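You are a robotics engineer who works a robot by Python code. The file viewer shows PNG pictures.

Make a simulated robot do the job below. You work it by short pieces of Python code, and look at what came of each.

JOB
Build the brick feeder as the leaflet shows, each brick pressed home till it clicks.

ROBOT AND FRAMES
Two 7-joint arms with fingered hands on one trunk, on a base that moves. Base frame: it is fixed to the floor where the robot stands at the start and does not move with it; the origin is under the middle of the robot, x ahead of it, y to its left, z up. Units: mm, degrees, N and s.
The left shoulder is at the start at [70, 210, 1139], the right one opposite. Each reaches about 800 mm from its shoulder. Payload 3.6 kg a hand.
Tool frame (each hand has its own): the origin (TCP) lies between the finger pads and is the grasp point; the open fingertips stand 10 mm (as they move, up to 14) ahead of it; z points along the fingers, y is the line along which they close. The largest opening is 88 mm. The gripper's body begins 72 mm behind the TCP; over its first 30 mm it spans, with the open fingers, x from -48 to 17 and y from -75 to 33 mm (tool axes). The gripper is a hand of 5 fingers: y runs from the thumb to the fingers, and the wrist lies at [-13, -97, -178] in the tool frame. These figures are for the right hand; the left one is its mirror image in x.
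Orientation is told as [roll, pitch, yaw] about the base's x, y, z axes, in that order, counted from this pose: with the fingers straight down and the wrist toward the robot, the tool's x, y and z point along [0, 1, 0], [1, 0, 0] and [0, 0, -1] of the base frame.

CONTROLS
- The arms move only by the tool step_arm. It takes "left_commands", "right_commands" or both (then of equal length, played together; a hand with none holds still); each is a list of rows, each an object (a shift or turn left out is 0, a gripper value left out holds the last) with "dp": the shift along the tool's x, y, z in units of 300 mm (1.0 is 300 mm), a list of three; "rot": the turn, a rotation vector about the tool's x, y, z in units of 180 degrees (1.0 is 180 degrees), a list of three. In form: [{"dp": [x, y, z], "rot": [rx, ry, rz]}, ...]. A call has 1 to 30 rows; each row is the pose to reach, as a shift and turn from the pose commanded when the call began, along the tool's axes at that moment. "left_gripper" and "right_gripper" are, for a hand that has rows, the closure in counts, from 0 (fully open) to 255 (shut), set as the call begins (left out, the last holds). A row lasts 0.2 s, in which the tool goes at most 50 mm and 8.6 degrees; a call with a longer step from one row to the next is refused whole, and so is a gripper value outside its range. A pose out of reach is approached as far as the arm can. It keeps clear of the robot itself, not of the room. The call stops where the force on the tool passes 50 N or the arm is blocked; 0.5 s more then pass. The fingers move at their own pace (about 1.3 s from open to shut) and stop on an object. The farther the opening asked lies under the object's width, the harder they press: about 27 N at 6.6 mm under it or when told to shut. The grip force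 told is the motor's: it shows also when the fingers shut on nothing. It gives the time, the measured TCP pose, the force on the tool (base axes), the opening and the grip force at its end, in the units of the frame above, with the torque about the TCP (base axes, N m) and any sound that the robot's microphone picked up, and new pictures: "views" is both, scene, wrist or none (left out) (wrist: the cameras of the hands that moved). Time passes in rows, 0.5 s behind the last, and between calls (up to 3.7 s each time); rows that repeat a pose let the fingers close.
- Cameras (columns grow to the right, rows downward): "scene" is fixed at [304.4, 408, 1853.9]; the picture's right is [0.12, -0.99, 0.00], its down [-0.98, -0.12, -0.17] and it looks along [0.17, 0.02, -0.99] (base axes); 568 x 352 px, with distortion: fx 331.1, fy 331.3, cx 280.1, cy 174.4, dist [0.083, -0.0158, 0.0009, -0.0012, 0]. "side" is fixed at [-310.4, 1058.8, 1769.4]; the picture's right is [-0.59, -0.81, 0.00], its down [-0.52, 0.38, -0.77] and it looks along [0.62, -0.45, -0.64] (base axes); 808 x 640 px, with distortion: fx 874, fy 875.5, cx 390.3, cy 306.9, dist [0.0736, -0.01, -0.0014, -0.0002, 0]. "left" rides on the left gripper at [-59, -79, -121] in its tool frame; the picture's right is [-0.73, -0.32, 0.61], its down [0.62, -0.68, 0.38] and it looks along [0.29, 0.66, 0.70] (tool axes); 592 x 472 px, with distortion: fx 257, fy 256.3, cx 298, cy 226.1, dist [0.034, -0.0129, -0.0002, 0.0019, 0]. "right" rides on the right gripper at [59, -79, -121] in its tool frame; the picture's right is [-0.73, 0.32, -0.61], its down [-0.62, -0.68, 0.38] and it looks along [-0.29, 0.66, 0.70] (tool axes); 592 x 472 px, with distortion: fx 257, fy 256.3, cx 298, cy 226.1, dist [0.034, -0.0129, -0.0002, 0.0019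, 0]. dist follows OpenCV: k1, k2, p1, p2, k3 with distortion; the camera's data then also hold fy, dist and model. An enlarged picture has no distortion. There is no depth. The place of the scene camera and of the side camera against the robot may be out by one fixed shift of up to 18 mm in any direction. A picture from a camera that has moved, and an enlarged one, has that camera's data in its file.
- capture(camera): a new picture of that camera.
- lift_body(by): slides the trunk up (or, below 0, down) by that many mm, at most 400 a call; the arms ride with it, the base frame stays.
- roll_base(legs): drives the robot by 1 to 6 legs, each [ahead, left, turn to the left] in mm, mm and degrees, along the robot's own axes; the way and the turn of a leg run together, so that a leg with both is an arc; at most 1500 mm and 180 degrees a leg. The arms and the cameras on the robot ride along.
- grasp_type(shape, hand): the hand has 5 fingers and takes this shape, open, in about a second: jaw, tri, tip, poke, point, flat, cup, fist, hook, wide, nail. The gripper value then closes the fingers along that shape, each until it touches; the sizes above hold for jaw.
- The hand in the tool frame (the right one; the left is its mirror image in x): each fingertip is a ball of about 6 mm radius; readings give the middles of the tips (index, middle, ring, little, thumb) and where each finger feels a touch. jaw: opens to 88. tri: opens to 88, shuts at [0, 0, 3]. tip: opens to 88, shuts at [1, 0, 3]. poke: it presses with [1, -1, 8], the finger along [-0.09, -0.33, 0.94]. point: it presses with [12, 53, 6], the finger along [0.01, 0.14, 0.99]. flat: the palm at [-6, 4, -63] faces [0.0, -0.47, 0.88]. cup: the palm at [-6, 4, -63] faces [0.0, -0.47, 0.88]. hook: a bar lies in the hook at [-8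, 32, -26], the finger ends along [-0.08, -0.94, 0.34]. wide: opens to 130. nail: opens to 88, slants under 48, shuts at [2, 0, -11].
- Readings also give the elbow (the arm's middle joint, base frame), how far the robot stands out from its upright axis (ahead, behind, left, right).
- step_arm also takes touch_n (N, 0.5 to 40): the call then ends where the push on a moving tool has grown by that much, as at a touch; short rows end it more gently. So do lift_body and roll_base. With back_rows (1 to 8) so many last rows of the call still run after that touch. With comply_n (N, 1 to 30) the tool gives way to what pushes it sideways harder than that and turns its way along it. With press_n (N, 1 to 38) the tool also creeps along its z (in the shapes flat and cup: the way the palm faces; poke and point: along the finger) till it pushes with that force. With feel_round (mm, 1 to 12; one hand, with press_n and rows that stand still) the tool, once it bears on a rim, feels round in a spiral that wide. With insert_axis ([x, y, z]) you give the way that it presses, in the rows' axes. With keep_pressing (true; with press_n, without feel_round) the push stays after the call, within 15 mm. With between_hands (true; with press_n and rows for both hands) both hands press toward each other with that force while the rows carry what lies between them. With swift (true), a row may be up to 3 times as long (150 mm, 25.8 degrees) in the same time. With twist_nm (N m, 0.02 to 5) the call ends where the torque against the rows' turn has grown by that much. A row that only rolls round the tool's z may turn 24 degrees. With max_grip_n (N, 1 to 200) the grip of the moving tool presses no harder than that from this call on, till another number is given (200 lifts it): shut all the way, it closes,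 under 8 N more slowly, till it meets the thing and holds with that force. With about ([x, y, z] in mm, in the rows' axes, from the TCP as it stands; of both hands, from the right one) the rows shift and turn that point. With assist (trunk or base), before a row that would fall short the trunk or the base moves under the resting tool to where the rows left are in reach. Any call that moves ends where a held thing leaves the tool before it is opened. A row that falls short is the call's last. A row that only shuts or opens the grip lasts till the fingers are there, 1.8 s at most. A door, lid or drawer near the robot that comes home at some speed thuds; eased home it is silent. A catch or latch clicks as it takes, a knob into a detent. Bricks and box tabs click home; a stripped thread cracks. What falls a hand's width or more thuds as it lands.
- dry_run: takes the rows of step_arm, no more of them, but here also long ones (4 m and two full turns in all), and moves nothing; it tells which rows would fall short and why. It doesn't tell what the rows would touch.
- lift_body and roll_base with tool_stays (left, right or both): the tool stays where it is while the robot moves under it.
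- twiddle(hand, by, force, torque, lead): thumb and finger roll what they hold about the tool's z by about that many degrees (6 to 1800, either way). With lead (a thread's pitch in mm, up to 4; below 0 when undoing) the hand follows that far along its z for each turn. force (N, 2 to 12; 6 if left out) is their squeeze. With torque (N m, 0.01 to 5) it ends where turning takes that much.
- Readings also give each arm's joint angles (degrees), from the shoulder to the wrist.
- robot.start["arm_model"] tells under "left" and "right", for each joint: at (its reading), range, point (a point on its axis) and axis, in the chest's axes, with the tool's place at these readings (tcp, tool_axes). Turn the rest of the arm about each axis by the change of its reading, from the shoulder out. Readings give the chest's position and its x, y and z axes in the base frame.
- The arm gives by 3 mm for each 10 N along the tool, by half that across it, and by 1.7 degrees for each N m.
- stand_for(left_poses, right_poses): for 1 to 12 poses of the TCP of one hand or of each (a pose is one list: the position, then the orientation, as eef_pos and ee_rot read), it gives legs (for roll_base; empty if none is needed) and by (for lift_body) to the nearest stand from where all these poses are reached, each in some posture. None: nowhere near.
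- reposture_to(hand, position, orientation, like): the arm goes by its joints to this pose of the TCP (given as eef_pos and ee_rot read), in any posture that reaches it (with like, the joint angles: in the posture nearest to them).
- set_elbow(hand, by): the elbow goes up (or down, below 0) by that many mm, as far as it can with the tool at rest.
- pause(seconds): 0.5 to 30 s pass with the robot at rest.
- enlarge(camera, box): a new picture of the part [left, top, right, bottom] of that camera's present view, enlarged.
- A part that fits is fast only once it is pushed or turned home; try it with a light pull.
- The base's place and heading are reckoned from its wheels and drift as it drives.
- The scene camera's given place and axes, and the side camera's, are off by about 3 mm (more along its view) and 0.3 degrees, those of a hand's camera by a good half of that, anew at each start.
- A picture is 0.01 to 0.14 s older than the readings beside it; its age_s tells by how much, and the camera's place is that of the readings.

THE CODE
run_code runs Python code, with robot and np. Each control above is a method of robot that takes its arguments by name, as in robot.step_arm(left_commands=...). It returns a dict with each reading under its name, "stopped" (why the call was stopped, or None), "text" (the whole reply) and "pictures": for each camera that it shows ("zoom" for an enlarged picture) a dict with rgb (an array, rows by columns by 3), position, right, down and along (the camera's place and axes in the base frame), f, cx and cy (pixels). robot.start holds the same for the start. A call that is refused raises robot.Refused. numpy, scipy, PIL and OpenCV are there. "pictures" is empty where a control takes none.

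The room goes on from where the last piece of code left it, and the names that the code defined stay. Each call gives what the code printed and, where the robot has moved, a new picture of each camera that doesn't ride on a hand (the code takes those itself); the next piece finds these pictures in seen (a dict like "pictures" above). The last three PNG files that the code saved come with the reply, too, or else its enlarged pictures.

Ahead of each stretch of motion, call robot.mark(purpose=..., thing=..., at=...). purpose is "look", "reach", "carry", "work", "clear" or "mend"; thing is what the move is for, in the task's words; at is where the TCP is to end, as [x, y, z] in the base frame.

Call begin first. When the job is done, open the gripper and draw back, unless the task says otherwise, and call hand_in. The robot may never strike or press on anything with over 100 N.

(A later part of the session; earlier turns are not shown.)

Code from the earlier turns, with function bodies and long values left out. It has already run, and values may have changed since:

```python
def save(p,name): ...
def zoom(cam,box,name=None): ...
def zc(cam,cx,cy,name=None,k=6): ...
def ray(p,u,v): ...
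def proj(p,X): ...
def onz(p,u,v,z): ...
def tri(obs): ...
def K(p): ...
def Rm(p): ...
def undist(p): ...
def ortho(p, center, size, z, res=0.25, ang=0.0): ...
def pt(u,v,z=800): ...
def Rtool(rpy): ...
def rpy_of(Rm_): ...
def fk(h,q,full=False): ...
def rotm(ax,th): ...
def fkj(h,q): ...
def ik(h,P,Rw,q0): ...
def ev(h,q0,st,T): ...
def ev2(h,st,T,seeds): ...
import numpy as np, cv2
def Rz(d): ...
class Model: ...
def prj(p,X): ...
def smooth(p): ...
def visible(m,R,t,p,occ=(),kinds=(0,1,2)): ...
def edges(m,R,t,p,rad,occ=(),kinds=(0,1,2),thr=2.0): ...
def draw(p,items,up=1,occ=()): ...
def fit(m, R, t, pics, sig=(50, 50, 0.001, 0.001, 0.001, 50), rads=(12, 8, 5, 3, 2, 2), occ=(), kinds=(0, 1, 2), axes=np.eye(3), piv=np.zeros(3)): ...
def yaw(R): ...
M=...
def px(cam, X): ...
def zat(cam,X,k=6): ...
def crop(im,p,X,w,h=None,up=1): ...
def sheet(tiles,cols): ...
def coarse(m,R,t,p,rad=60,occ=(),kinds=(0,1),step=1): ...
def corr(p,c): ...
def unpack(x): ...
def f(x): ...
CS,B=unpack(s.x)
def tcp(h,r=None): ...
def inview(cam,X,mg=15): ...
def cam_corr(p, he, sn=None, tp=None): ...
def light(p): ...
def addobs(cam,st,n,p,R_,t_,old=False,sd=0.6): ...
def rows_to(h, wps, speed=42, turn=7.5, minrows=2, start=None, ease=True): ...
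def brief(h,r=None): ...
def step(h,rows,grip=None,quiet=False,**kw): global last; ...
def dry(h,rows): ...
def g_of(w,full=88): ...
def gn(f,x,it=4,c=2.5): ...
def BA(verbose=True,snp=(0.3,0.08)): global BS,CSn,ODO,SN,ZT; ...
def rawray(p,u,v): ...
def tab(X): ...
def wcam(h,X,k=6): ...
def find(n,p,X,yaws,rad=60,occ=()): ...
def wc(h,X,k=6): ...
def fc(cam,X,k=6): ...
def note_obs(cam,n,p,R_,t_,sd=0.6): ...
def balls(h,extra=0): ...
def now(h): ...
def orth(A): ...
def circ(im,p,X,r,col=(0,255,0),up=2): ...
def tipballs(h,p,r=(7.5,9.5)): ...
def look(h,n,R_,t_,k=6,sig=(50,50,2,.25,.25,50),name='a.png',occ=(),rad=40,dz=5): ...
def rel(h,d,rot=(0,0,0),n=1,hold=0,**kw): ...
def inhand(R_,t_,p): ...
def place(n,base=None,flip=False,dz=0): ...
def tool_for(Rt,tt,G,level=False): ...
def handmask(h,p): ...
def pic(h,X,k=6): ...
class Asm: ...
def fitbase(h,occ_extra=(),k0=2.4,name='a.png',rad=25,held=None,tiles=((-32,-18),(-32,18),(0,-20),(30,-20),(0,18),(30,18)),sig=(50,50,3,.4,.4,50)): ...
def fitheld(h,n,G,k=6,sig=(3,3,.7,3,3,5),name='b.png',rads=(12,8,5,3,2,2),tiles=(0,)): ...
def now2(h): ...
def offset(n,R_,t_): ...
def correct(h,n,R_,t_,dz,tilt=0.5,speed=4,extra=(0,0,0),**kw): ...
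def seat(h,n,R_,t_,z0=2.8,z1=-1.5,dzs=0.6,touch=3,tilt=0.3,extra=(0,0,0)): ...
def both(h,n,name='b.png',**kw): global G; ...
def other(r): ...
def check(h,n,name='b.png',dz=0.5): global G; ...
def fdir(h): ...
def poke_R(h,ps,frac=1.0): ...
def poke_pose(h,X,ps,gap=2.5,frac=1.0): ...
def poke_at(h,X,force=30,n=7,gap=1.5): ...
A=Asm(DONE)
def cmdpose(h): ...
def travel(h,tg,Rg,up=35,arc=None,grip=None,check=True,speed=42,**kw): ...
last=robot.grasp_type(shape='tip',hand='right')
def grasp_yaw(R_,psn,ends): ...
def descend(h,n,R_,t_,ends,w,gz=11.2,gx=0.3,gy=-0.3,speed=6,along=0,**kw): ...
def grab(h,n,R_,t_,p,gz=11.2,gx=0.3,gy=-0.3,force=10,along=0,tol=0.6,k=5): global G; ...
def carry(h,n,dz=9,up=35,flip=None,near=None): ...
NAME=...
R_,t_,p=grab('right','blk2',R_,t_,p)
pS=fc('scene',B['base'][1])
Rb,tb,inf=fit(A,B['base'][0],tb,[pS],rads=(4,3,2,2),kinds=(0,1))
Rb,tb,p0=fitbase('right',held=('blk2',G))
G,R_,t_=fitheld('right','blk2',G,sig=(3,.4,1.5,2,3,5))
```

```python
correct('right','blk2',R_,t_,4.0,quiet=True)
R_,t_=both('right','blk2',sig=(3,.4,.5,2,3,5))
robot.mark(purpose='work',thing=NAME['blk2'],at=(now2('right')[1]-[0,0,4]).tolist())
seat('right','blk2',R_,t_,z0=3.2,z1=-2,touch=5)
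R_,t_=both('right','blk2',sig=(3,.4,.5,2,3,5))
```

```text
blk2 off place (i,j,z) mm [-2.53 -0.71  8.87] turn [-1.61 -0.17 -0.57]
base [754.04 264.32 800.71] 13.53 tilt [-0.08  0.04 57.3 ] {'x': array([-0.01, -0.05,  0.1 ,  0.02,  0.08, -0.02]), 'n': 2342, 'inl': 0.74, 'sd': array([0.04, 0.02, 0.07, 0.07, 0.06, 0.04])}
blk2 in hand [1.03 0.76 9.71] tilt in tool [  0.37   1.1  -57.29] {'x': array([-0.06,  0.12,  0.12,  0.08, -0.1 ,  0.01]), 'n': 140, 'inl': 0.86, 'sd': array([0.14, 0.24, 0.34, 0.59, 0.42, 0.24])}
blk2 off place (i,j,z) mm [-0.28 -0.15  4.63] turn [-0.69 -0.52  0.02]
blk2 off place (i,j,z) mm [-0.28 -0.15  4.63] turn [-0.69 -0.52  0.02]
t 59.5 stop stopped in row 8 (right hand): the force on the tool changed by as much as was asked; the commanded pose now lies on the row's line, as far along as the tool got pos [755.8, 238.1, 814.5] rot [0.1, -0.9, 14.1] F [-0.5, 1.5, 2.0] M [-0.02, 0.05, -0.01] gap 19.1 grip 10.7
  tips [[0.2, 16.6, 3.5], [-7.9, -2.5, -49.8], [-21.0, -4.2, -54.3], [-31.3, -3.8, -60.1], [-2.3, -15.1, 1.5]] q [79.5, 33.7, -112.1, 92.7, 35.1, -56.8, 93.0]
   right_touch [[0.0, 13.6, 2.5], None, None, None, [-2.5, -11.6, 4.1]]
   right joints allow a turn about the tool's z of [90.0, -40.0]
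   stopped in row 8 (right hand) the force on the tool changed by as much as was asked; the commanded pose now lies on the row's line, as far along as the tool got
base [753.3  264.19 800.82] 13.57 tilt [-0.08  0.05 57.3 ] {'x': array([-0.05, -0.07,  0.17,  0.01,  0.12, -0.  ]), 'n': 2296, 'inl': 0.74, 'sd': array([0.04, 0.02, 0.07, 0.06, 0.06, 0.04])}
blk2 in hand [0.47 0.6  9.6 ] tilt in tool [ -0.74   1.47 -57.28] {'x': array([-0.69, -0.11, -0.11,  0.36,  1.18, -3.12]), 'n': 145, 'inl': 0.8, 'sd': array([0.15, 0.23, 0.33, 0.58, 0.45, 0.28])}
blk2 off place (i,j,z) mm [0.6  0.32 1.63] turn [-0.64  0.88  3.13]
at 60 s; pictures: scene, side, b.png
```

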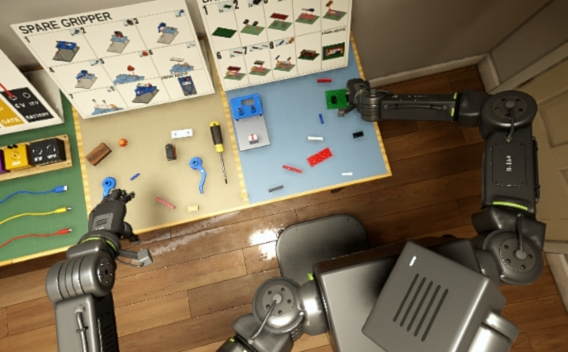

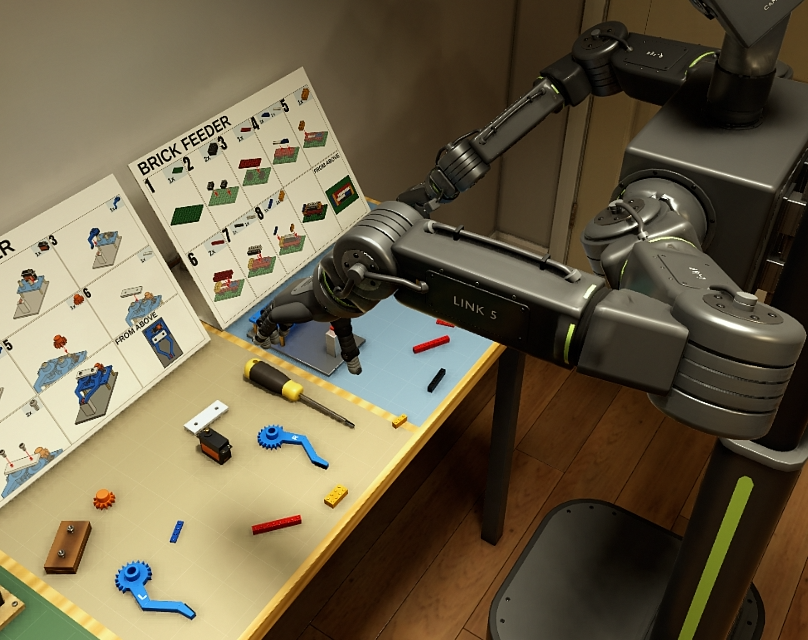

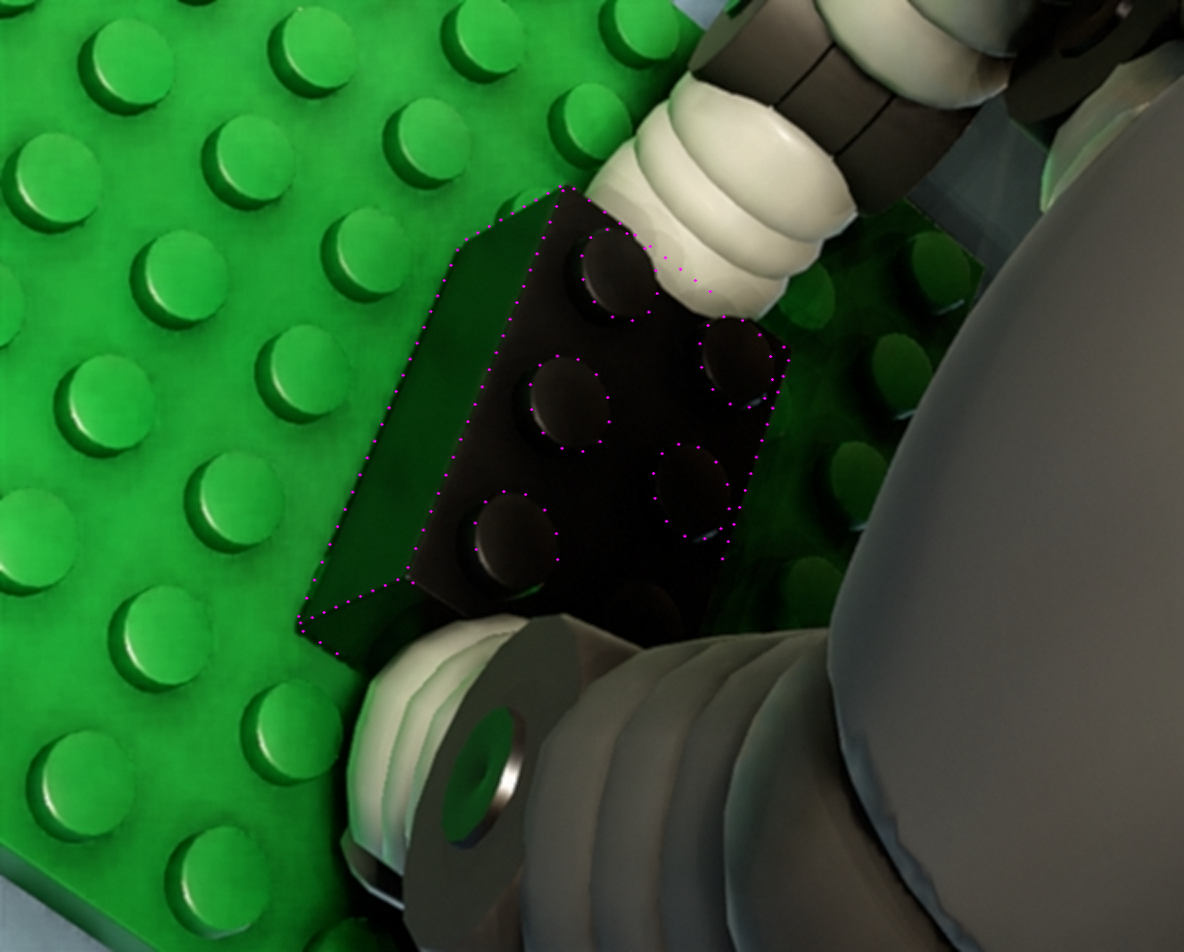

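```python
rel('right',[0.3,0,-1.3],n=2)
R_,t_=both('right','blk2',sig=(3,.4,.5,2,3,5))
```

```text
t 60.5 stop None pos [755.5, 238.3, 814.9] rot [0.1, -0.9, 14.1] F [0.0, -0.2, -0.6] M [0.01, -0.03, 0.01] gap 19.1 grip 9.9
  tips [[0.2, 16.6, 3.5], [-7.9, -2.5, -49.8], [-21.0, -4.2, -54.3], [-31.3, -3.8, -60.1], [0.1, -15.1, 2.3]] q [79.5, 33.7, -112.0, 92.9, 35.0, -56.9, 93.0]
   right_touch [[0.5, 13.0, 2.8], None, None, None, [-0.2, -11.4, 1.3]]
   right joints allow a turn about the tool's z of [90.0, -40.0]
base [753.8  263.04 801.01] 13.67 tilt [-0.09  0.16 57.3 ] {'x': array([-0.04, -0.08,  0.16, -0.01,  0.09, -0.02]), 'n': 2287, 'inl': 0.73, 'sd': array([0.04, 0.02, 0.07, 0.06, 0.06, 0.04])}
blk2 in hand [1.2  0.52 9.6 ] tilt in tool [ -0.59   0.94 -57.29] {'x': array([ 0.74, -0.15, -0.01, -0.5 , -0.2 ,  2.41]), 'n': 138, 'inl': 0.78, 'sd': array([0.15, 0.23, 0.33, 0.64, 0.45, 0.27])}
blk2 off place (i,j,z) mm [-0.13  0.48  2.36] turn [-0.08  0.72  0.72]
at 61 s; pictures: scene, side, b.png
```

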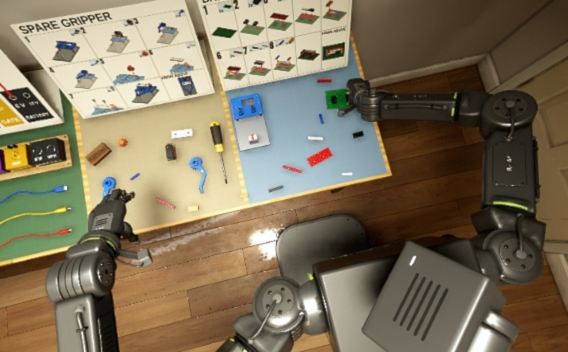

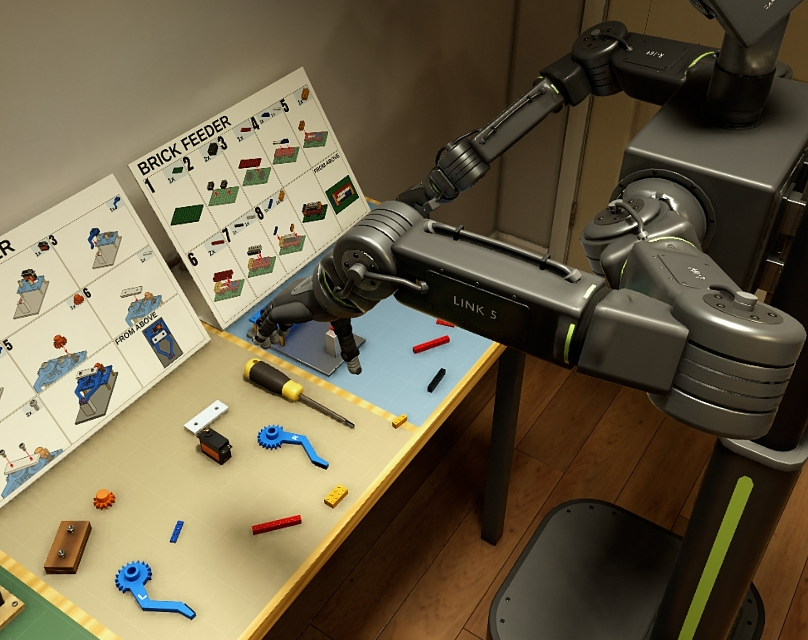

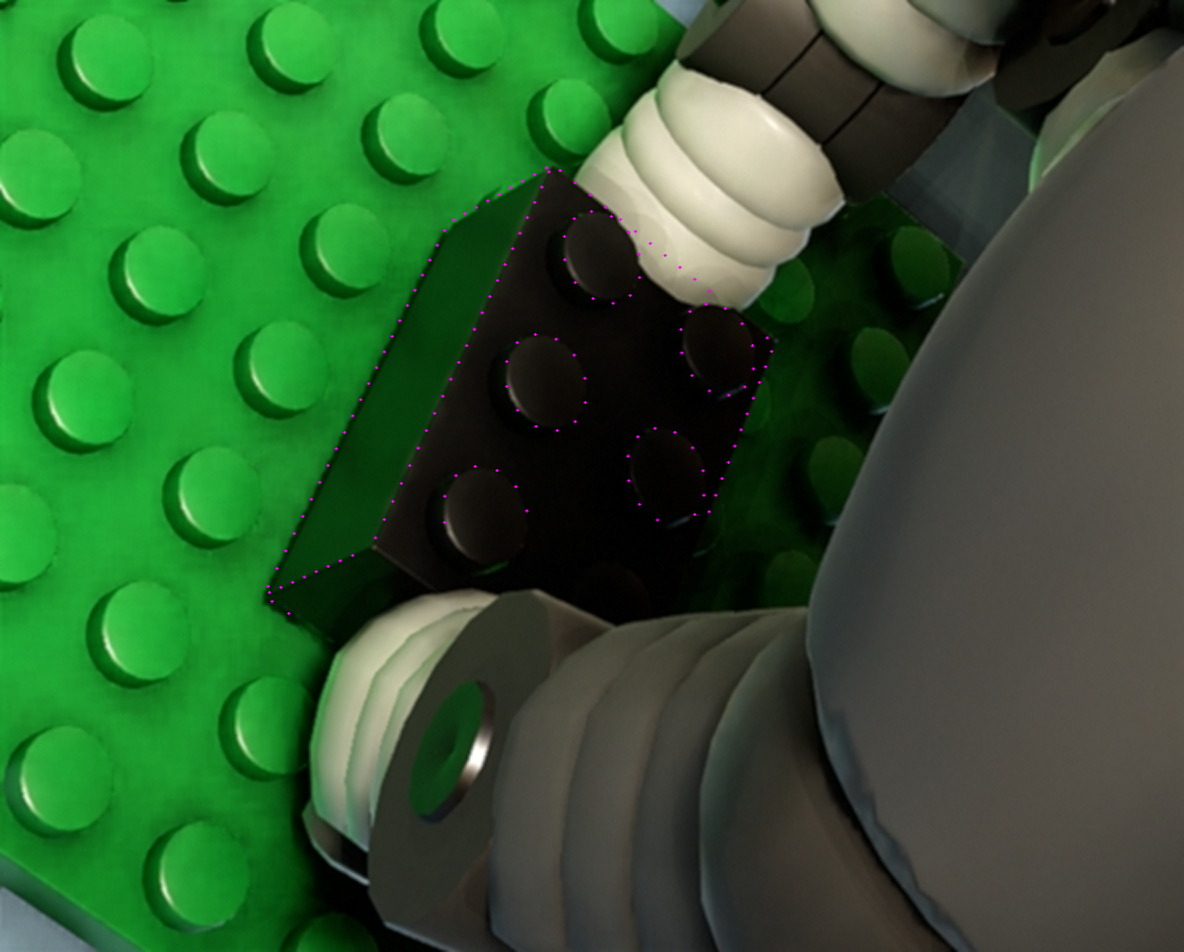

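```python
correct('right','blk2',R_,t_,2.0,tilt=0.3,quiet=True)
def release(h,n,w,up=28,hold=2,force=None):
    Rn,tn=now2(h);robot.mark(purpose='clear',thing=NAME[n],at=(tn+[0,0,up]).tolist())
    zs=[0]*hold+[2,7,15]+list(np.linspace(15,up,3)[1:])
    return step(h,[dict(dp=(Rn.T@[0,0,z]/300).tolist()) for z in zs],grip=g_of(w))
release('right','blk2',30)
def check(h,n,name='b.png',dz=1.1,sig=(3,3,.3,1.5,1.5,5),k=None,rad=0):
    Rb,tb,p0=fitbase(h,occ_extra=[(M[n],)+place(n,dz=dz)],name='a.png')
    R_,t_,p=look(h,n,*place(n,dz=dz),sig=sig,name=name,rad=rad,k=k or min(6,260/(M[n].nx*8)),occ=[(A,Rb,tb)] if False else ());offset(n,R_,t_);return R_,t_
R_,t_=check('right','blk2')
```

```text
blk2 off place (i,j,z) mm [-0.13  0.48  2.36] turn [-0.08  0.72  0.72]
t 64.0 stop None pos [754.7, 235.3, 843.5] rot [0.0, -0.9, 13.6] F [-0.8, -0.1, 0.5] M [0.0, 0.0, 0.0] gap 29.6 grip 0.0
  tips [[0.2, 20.9, 2.6], [-7.1, -3.7, -39.6], [-21.0, -6.2, -45.6], [-30.7, -6.9, -51.7], [0.1, -20.9, 2.8]] q [82.2, 35.6, -110.5, 96.5, 37.7, -59.8, 91.3]
   right joints allow a turn about the tool's z of [90.0, -40.0]
base [754.63 263.36 800.33] 13.61 tilt [-0.01  0.08 57.3 ] {'x': array([-0.09, -0.09,  0.21,  0.03,  0.18, -0.  ]), 'n': 2854, 'inl': 0.73, 'sd': array([0.04, 0.01, 0.07, 0.06, 0.06, 0.03])}
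blk2 [756.62 238.2  804.67] 13.92 {'x': array([ 0.23, -0.91,  0.  ,  0.29,  0.2 ,  0.31]), 'n': 166, 'inl': 0.84, 'sd': array([0.21, 0.09, 0.28, 0.44, 0.42, 0.23])}
  tool [755.94 235.93 843.91] [-0.03 -0.85 13.68] in tool [ 2.07  0.61 39.26] rel yaw 0.24
blk2 off place (i,j,z) mm [0.93 0.02 1.1 ] turn [-0.13  0.33  0.31]
at 64 s; pictures: scene, side, a.png, b.png
```

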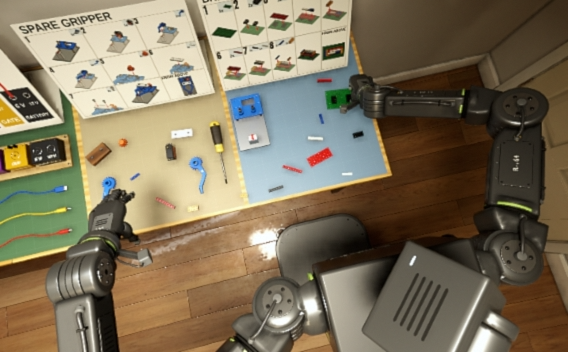

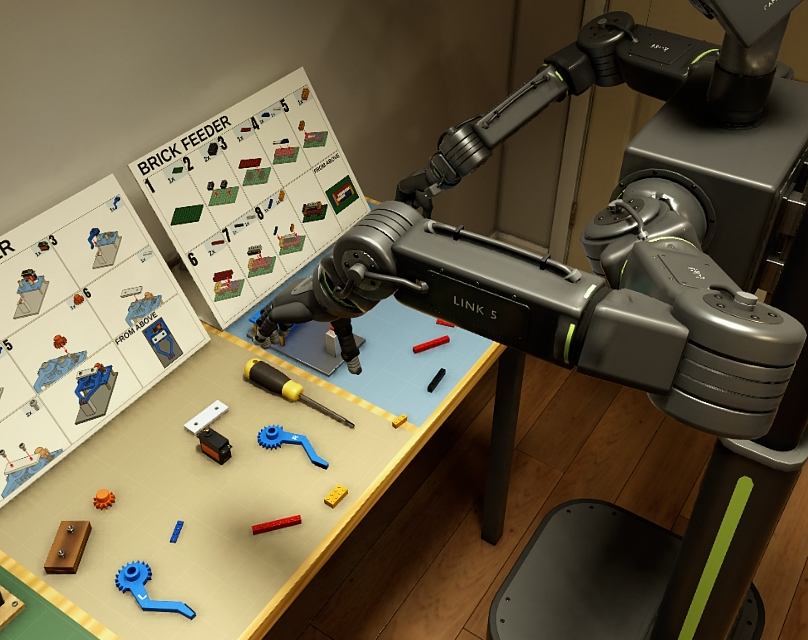

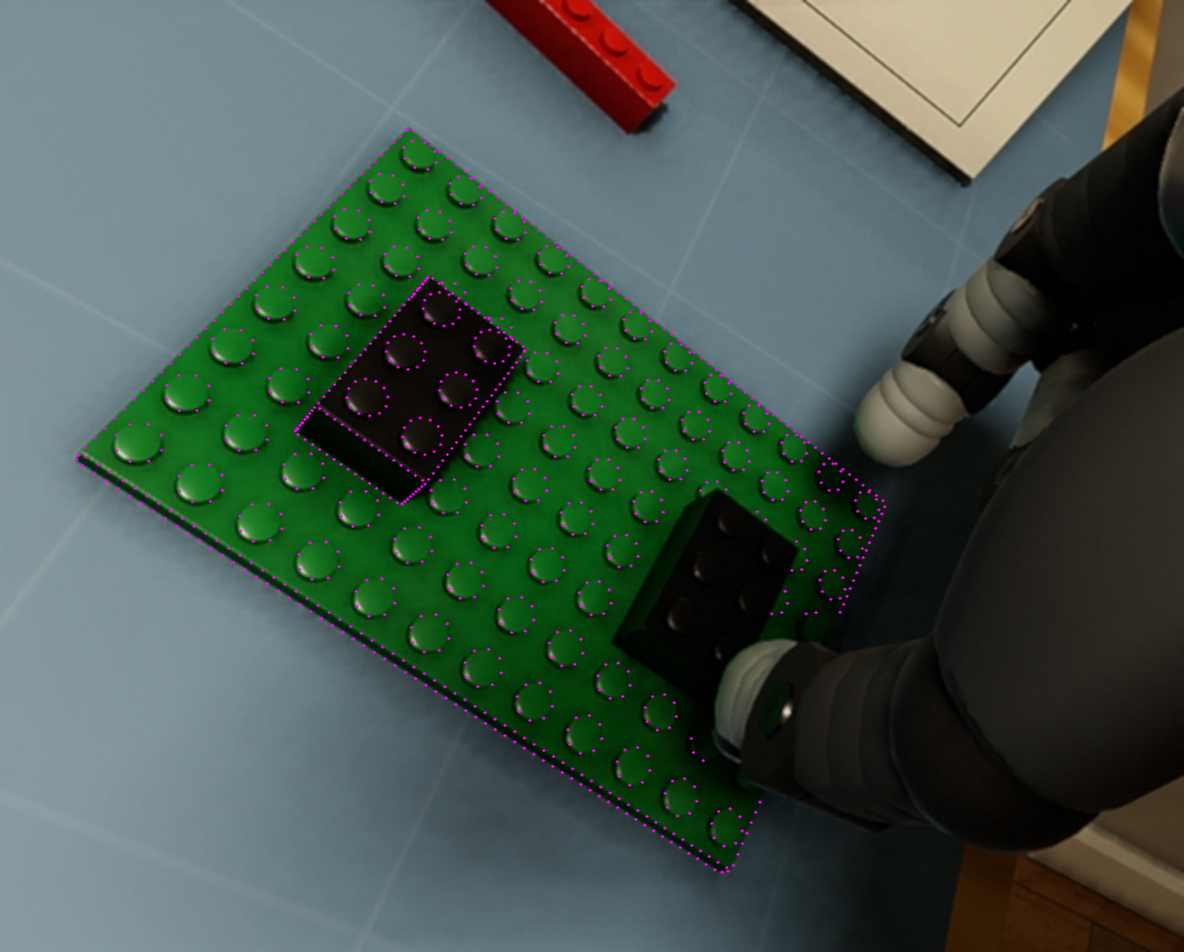

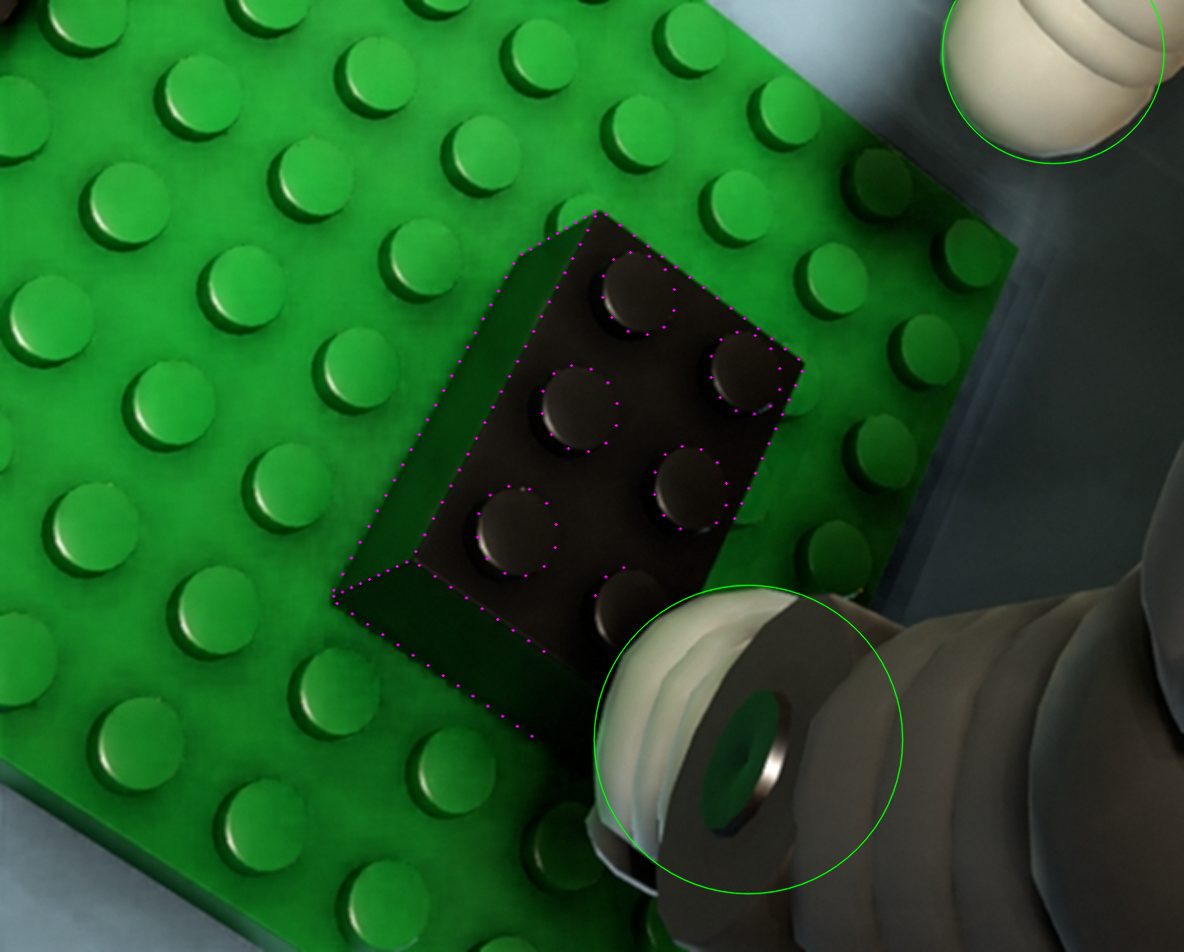

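```python
def to_poke(h,X,ps,gap=3,name=None):
    global last
    tg,Rg=poke_pose(h,X,ps,gap=gap)
    robot.mark(purpose='work',thing=name,at=(tg-[0,0,gap]).tolist())
    if last[h+'_shape']!='poke': last=robot.grasp_type(shape='poke',hand=h)
    Rn,tn=now2(h);rows=rows_to(h,[(tg+[0,0,max(0,min(8,(tn[2]-tg[2])*.4))],Rg),(tg,Rg)],start=(Rn,tn),speed=10)
    d_=robot.dry_run(**{h+'_commands':rows})['text']
    if not d_.startswith('every row'): print(d_);raise RuntimeError('out of reach')
    return step(h,rows,quiet=True)
def ball_rel(h,X):
    Rn,tn=now2(h);e=B['base'][0].T@(tn+Rn@np.array(last[h+'_fingertips'][0])-X);print('ball over point',e,last[h+'_fingertips'][0]);return e
def press(h,Xb,force=30,n=7,occ=(),tol=1.2):
    # Xb: point in the plate's frame
    fitbase(h,occ_extra=occ,name=None);X=B['base'][1]+B['base'][0]@np.array(Xb,float);e=ball_rel(h,X)
    if np.hypot(*e[:2])>tol:
        Rn,tn=now2(h);d=-B['base'][0]@(e-[0,0,min(e[2],7.5)]);step(h,rows_to(h,[(tn+d,Rn)],start=(Rn,tn),speed=6),quiet=True)
    r=rel(h,[0,0,0],n=n,press_n=force);other(r);return r
def inplate(n,dx=0,dy=0,dz=0):
    R_,t_=place(n,(np.eye(3),np.zeros(3)));return t_+[dx,dy,M[n].h+(0 if M[n].kind=='tile' else 1.7)+1.1+dz]
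def world(Xb): return B['base'][1]+B['base'][0]@np.array(Xb,float)
to_poke('right',world(inplate('blk2',0.5)),14,name=NAME['blk2'])
press('right',inplate('blk2',0.5),occ=[(M['blk2'],)+place('blk2',dz=1)])
save(pic('right',place('blk2')[1]+[0,0,5],4),'a.png')
```

```text
base [753.55 263.75 800.63] 13.56 tilt [-0.17  0.12 57.3 ] {'x': array([-0.13, -0.11,  0.18, -0.04,  0.05, -0.04]), 'n': 2534, 'inl': 0.77, 'sd': array([0.06, 0.02, 0.06, 0.05, 0.04, 0.04])}
ball over point [-0.69 -0.57  8.38] [1.6, -0.3, 1.9]
t 68.7 stop None pos [753.3, 236.1, 821.4] rot [5.7, -20.0, 12.4] F [-1.6, -4.2, 30.7] M [0.07, -0.08, -0.01] gap 0.0 grip 0.2
  tips [[2.3, 0.8, 3.4], [-8.0, -3.4, -40.0], [-20.8, -6.5, -46.1], [-32.1, -7.2, -52.0], [5.0, -3.1, -33.2]] q [71.4, 37.9, -110.5, 100.2, 2.3, -62.3, 112.9]
   left_mean force [-0.08, 0.02, 0.32]
   right_mean force [-0.8, -2.14, 18.59]
   right_touch [[1.7, 2.7, 7.5], None, None, None, None]
   right joints allow a turn about the tool's z of [30.0, -350.0]
[]
at 69 s; pictures: scene, side, a.png
```

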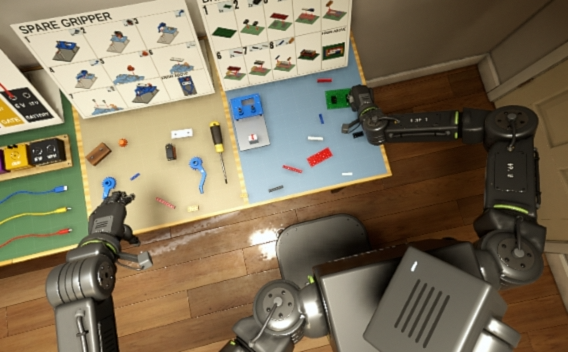

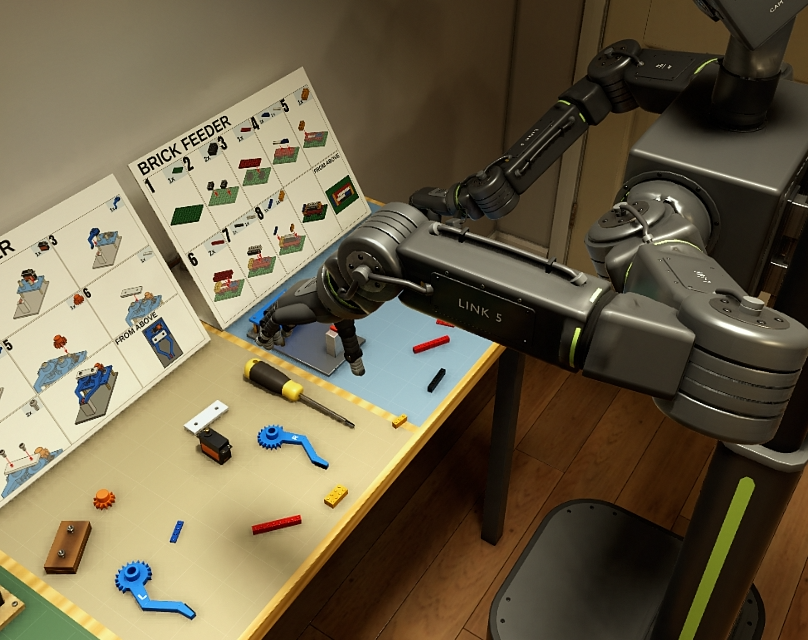

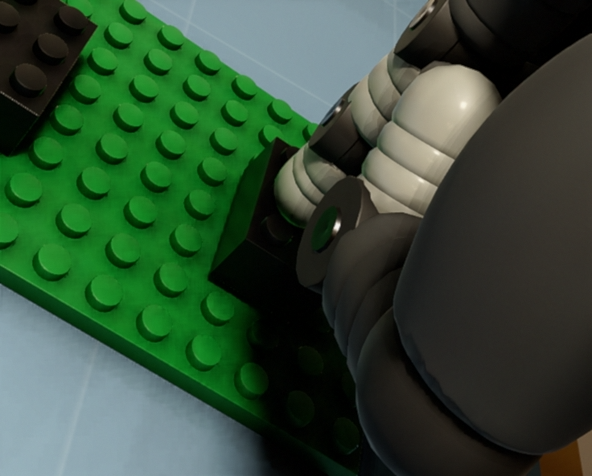

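```python
def pokeballs(h,p):
    Rn,tn=p['tool'];sx=1 if h=='right' else -1;tp=np.array(last[h+'_fingertips'])
    o=[('ball',tn+Rn@(tp[0]-s_*fdir(h)),7.2+s_*.06) for s_ in range(0,40,5)]
    o+=[('ball',tn+Rn@np.array([sx*x,y,z]),r) for x,y,z,r in[(5,-3,-33,9),(6,-10,-26,9.5),(7,-17,-20,10.5),(6,-23,-26,11.5),(5,-28,-34,13),(4,-32,-42,14)]]
    return o
_tb=tipballs
def tipballs(h,p,r=(7.5,9.5)): return pokeballs(h,p) if last[h+'_shape']=='poke' else _tb(h,p,r)
R_,t_=check('right','blk2',dz=1.4,sig=(3,3,.5,1.5,1.5,5))
```

```text
base [753.76 265.01 800.09] 13.59 tilt [-0.16  0.13 57.3 ] {'x': array([-0.16, -0.13,  0.18, -0.01,  0.08,  0.02]), 'n': 2430, 'inl': 0.77, 'sd': array([0.07, 0.03, 0.07, 0.05, 0.04, 0.04])}
blk2 [755.42 240.1  804.77] 13.91 {'x': array([-0.08, -0.65,  0.02,  0.91,  0.42,  0.32]), 'n': 58, 'inl': 0.9, 'sd': array([0.63, 0.09, 0.47, 0.59, 0.96, 0.3 ])}
  tool [753.22 238.64 820.78] [  5.56 -20.08  12.52] in tool [-0.59 -3.18 15.9 ] rel yaw 1.39
blk2 off place (i,j,z) mm [ 0.61 -0.23  1.42] turn [-0.2   0.98  0.32]
at 69 s; pictures: a.png, b.png
```

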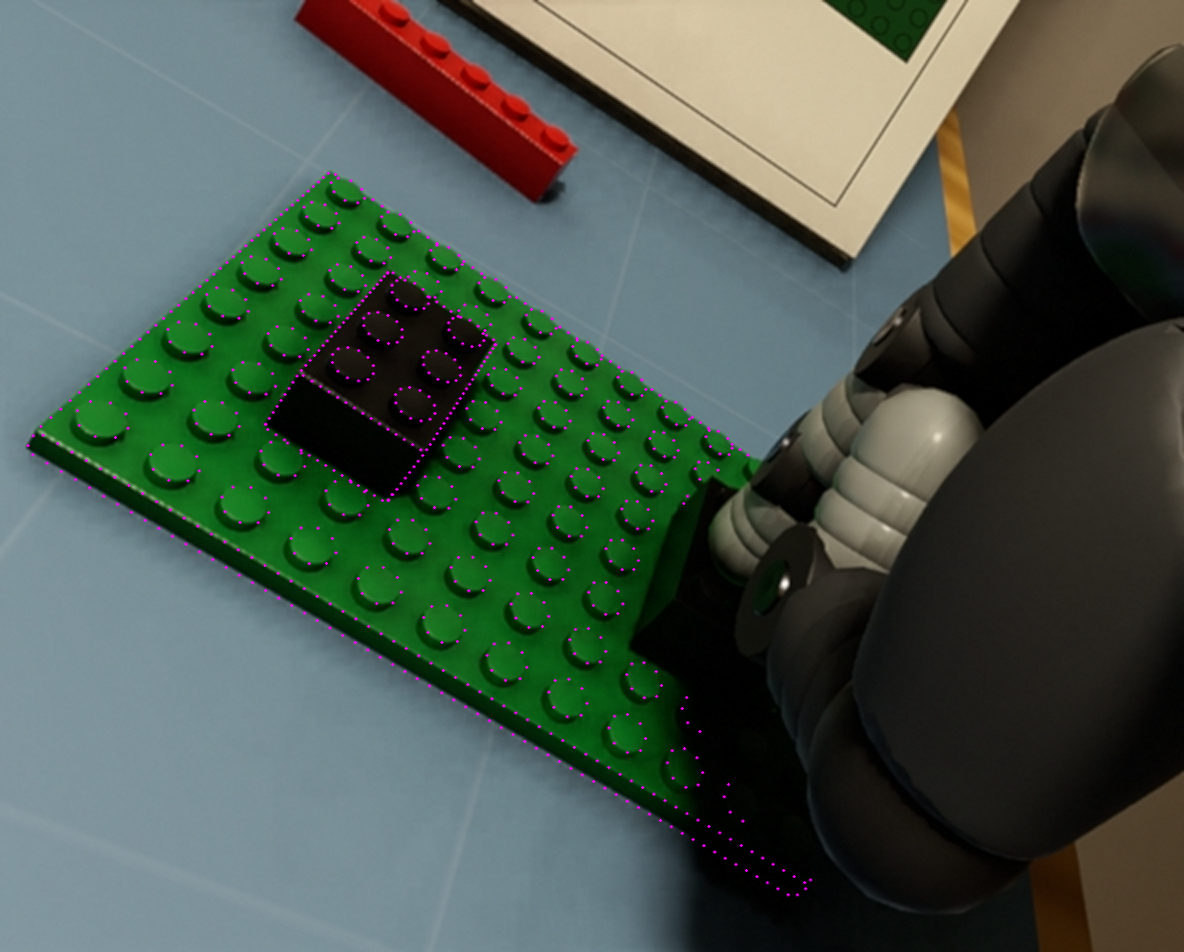

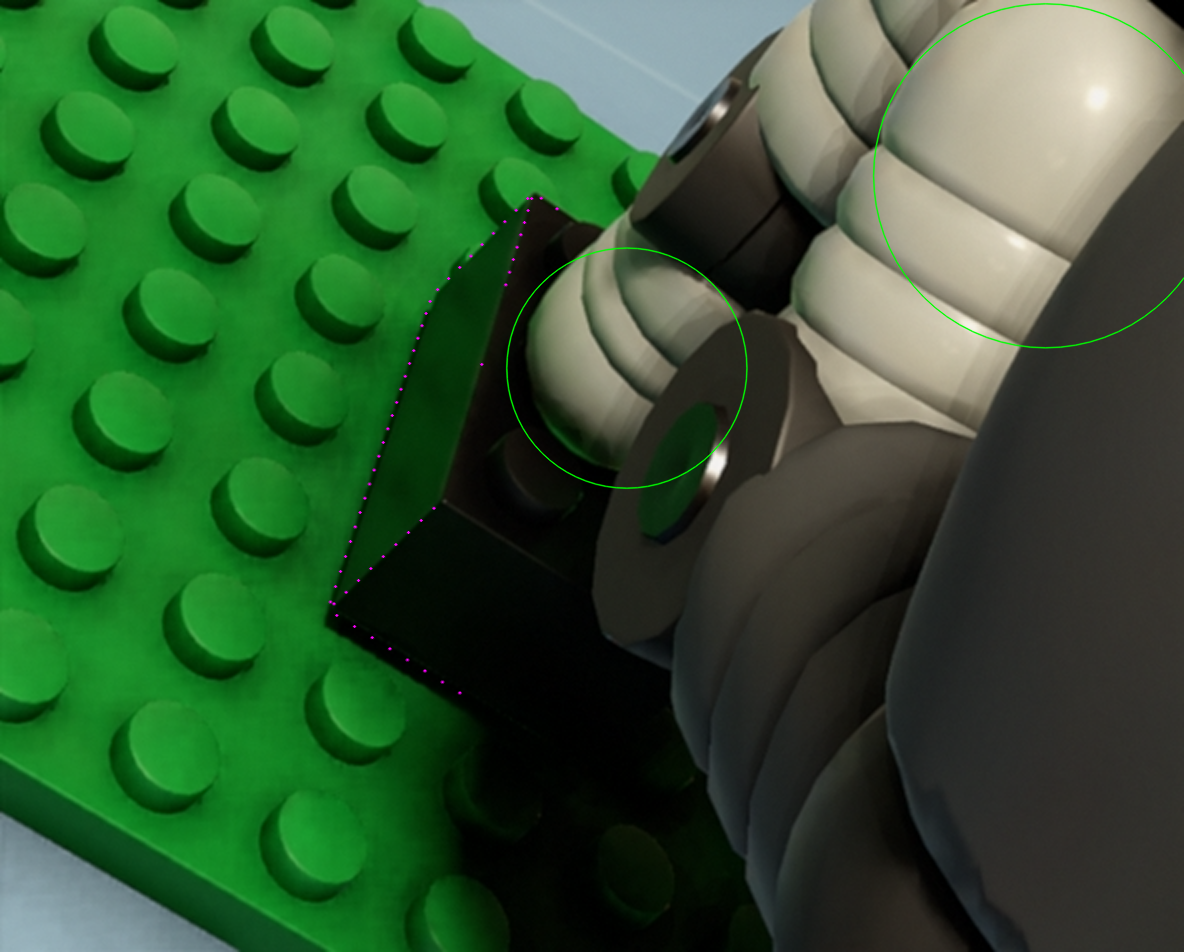

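```python
def slide(h,dij,force=7,n=4,pre=2):
    Rn,tn=now2(h);d=Rn.T@B['base'][0]@np.array([dij[0],dij[1],0.])
    rows=[dict(dp=[0,0,0])]*pre+[dict(dp=(d*(k+1)/n/300).tolist()) for k in range(n)]
    r=step(h,rows,press_n=force);other(r);return r
slide('right',(-2.0,0.5),pre=3)
R_,t_=check('right','blk2',dz=1.3,sig=(3,3,.5,1.5,1.5,5))
```

```text
t 70.4 stop None pos [755.3, 238.3, 821.4] rot [5.5, -19.2, 12.6] F [-0.4, -1.2, 7.3] M [-0.01, -0.02, -0.03] gap 0.0 grip 0.1
  tips [[2.0, 0.5, 2.3], [-8.0, -3.4, -40.0], [-20.8, -6.5, -46.1], [-32.1, -7.2, -52.0], [5.0, -3.1, -33.2]] q [71.8, 38.0, -110.1, 100.6, 3.6, -62.5, 111.8]
   right_touch [[1.6, -1.0, 6.1], None, None, None, None]
   right joints allow a turn about the tool's z of [80.0, -350.0]
[]
base [753.81 263.89 801.88] 13.59 tilt [-0.06  0.24 57.3 ] {'x': array([-0.15, -0.13,  0.17, -0.05,  0.1 , -0.02]), 'n': 2353, 'inl': 0.77, 'sd': array([0.07, 0.02, 0.07, 0.05, 0.05, 0.04])}
blk2 [755.13 239.05 806.54] 13.66 {'x': array([-0.43, -0.6 ,  0.05,  0.5 , -0.21,  0.07]), 'n': 57, 'inl': 0.82, 'sd': array([0.61, 0.09, 0.48, 0.67, 1.08, 0.28])}
  tool [755.08 239.21 823.43] [  5.3  -19.17  12.65] in tool [-1.64 -5.53 15.88] rel yaw 1.01
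blk2 off place (i,j,z) mm [ 0.48 -0.56  1.35] turn [0.32 0.44 0.07]
at 70 s; pictures: scene, side, a.png, b.png
```

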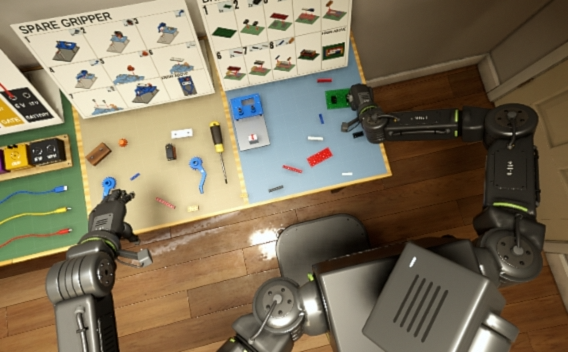

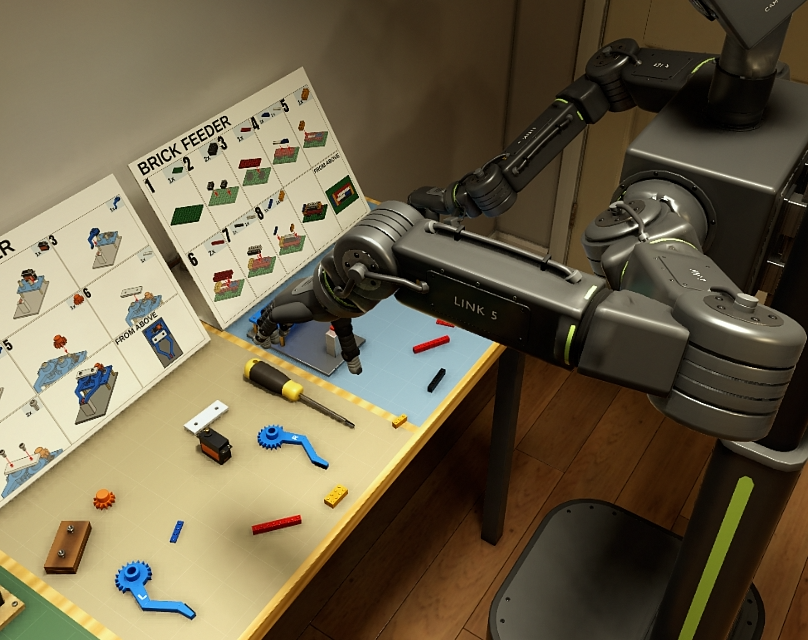

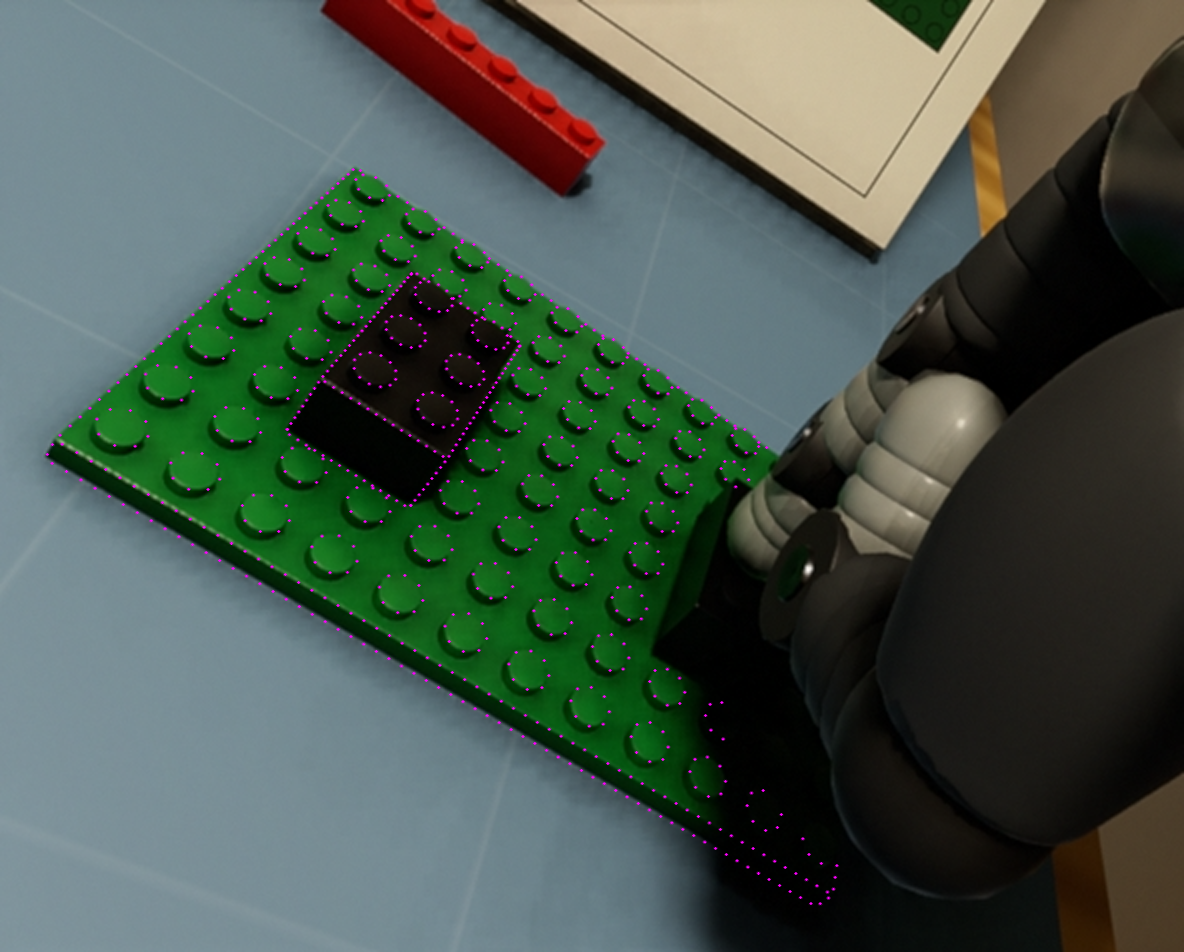

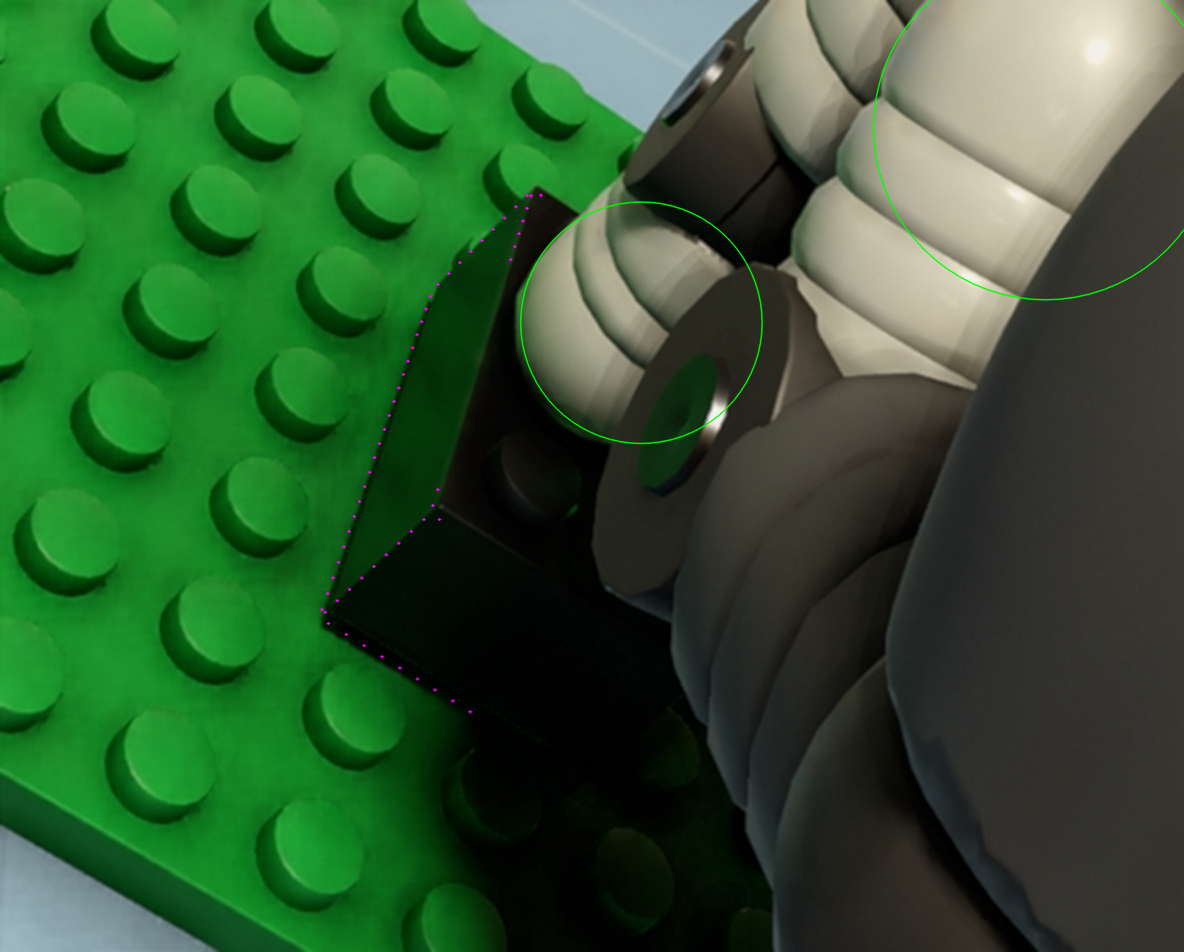

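```python
r=rel('right',[0,0,0],n=3,press_n=36,feel_round=3);other(r)
R_,t_=check('right','blk2',dz=0.8,sig=(3,3,.8,1.5,1.5,5))
```

```text
t 74.8 stop stopped in row 3 (right hand): it sank and bears again, or is held from two sides; the commanded pose is now the measured one pos [752.9, 241.1, 819.3] rot [6.2, -21.7, 12.4] F [-0.8, -1.7, 8.5] M [0.03, -0.02, 0.02] gap 0.0 grip 0.1
  tips [[2.4, 1.5, 3.3], [-8.0, -3.4, -40.0], [-20.8, -6.5, -46.1], [-32.1, -7.2, -52.0], [5.0, -3.1, -33.2]] q [69.4, 38.2, -108.8, 100.8, -1.1, -63.5, 113.3]
   left_mean force [-0.06, -0.05, -0.08]
   right_mean force [-0.54, -0.51, 11.57]
   right_touch [[1.2, 0.3, 6.4], None, None, None, None]
   right joints allow a turn about the tool's z of [70.0, -350.0]
   the right tool went since the first touch [-1.3, 1.6, -1.9]
   heard click
   stopped in row 3 (right hand) it sank and bears again, or is held from two sides; the commanded pose is now the measured one
['the right tool went since the first touch: [-1.3, 1.6, -1.9]', 'heard: click', 'stopped in row 3 (right hand): it sank and bears again, or is held from two sides; the commanded pose is now the measured one']
base [752.68 263.32 801.02] 13.64 tilt [-0.13  0.18 57.3 ] {'x': array([-0.05, -0.07,  0.08,  0.01,  0.03,  0.03]), 'n': 2376, 'inl': 0.78, 'sd': array([0.08, 0.03, 0.06, 0.05, 0.04, 0.05])}
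blk2 [753.91 239.04 805.02] 13.31 {'x': array([-0.53, -0.03, -0.08, -0.33,  0.21, -0.33]), 'n': 38, 'inl': 0.97, 'sd': array([0.92, 0.12, 0.75, 1.18, 1.2 , 0.44])}
  tool [752.82 240.49 820.55] [  6.1  -21.72  12.52] in tool [-3.21 -5.05 14.45] rel yaw 0.79
blk2 off place (i,j,z) mm [-0.1  -0.52  0.72] turn [-0.28 -0.27 -0.33]
at 75 s; pictures: scene, side, a.png, b.png
```

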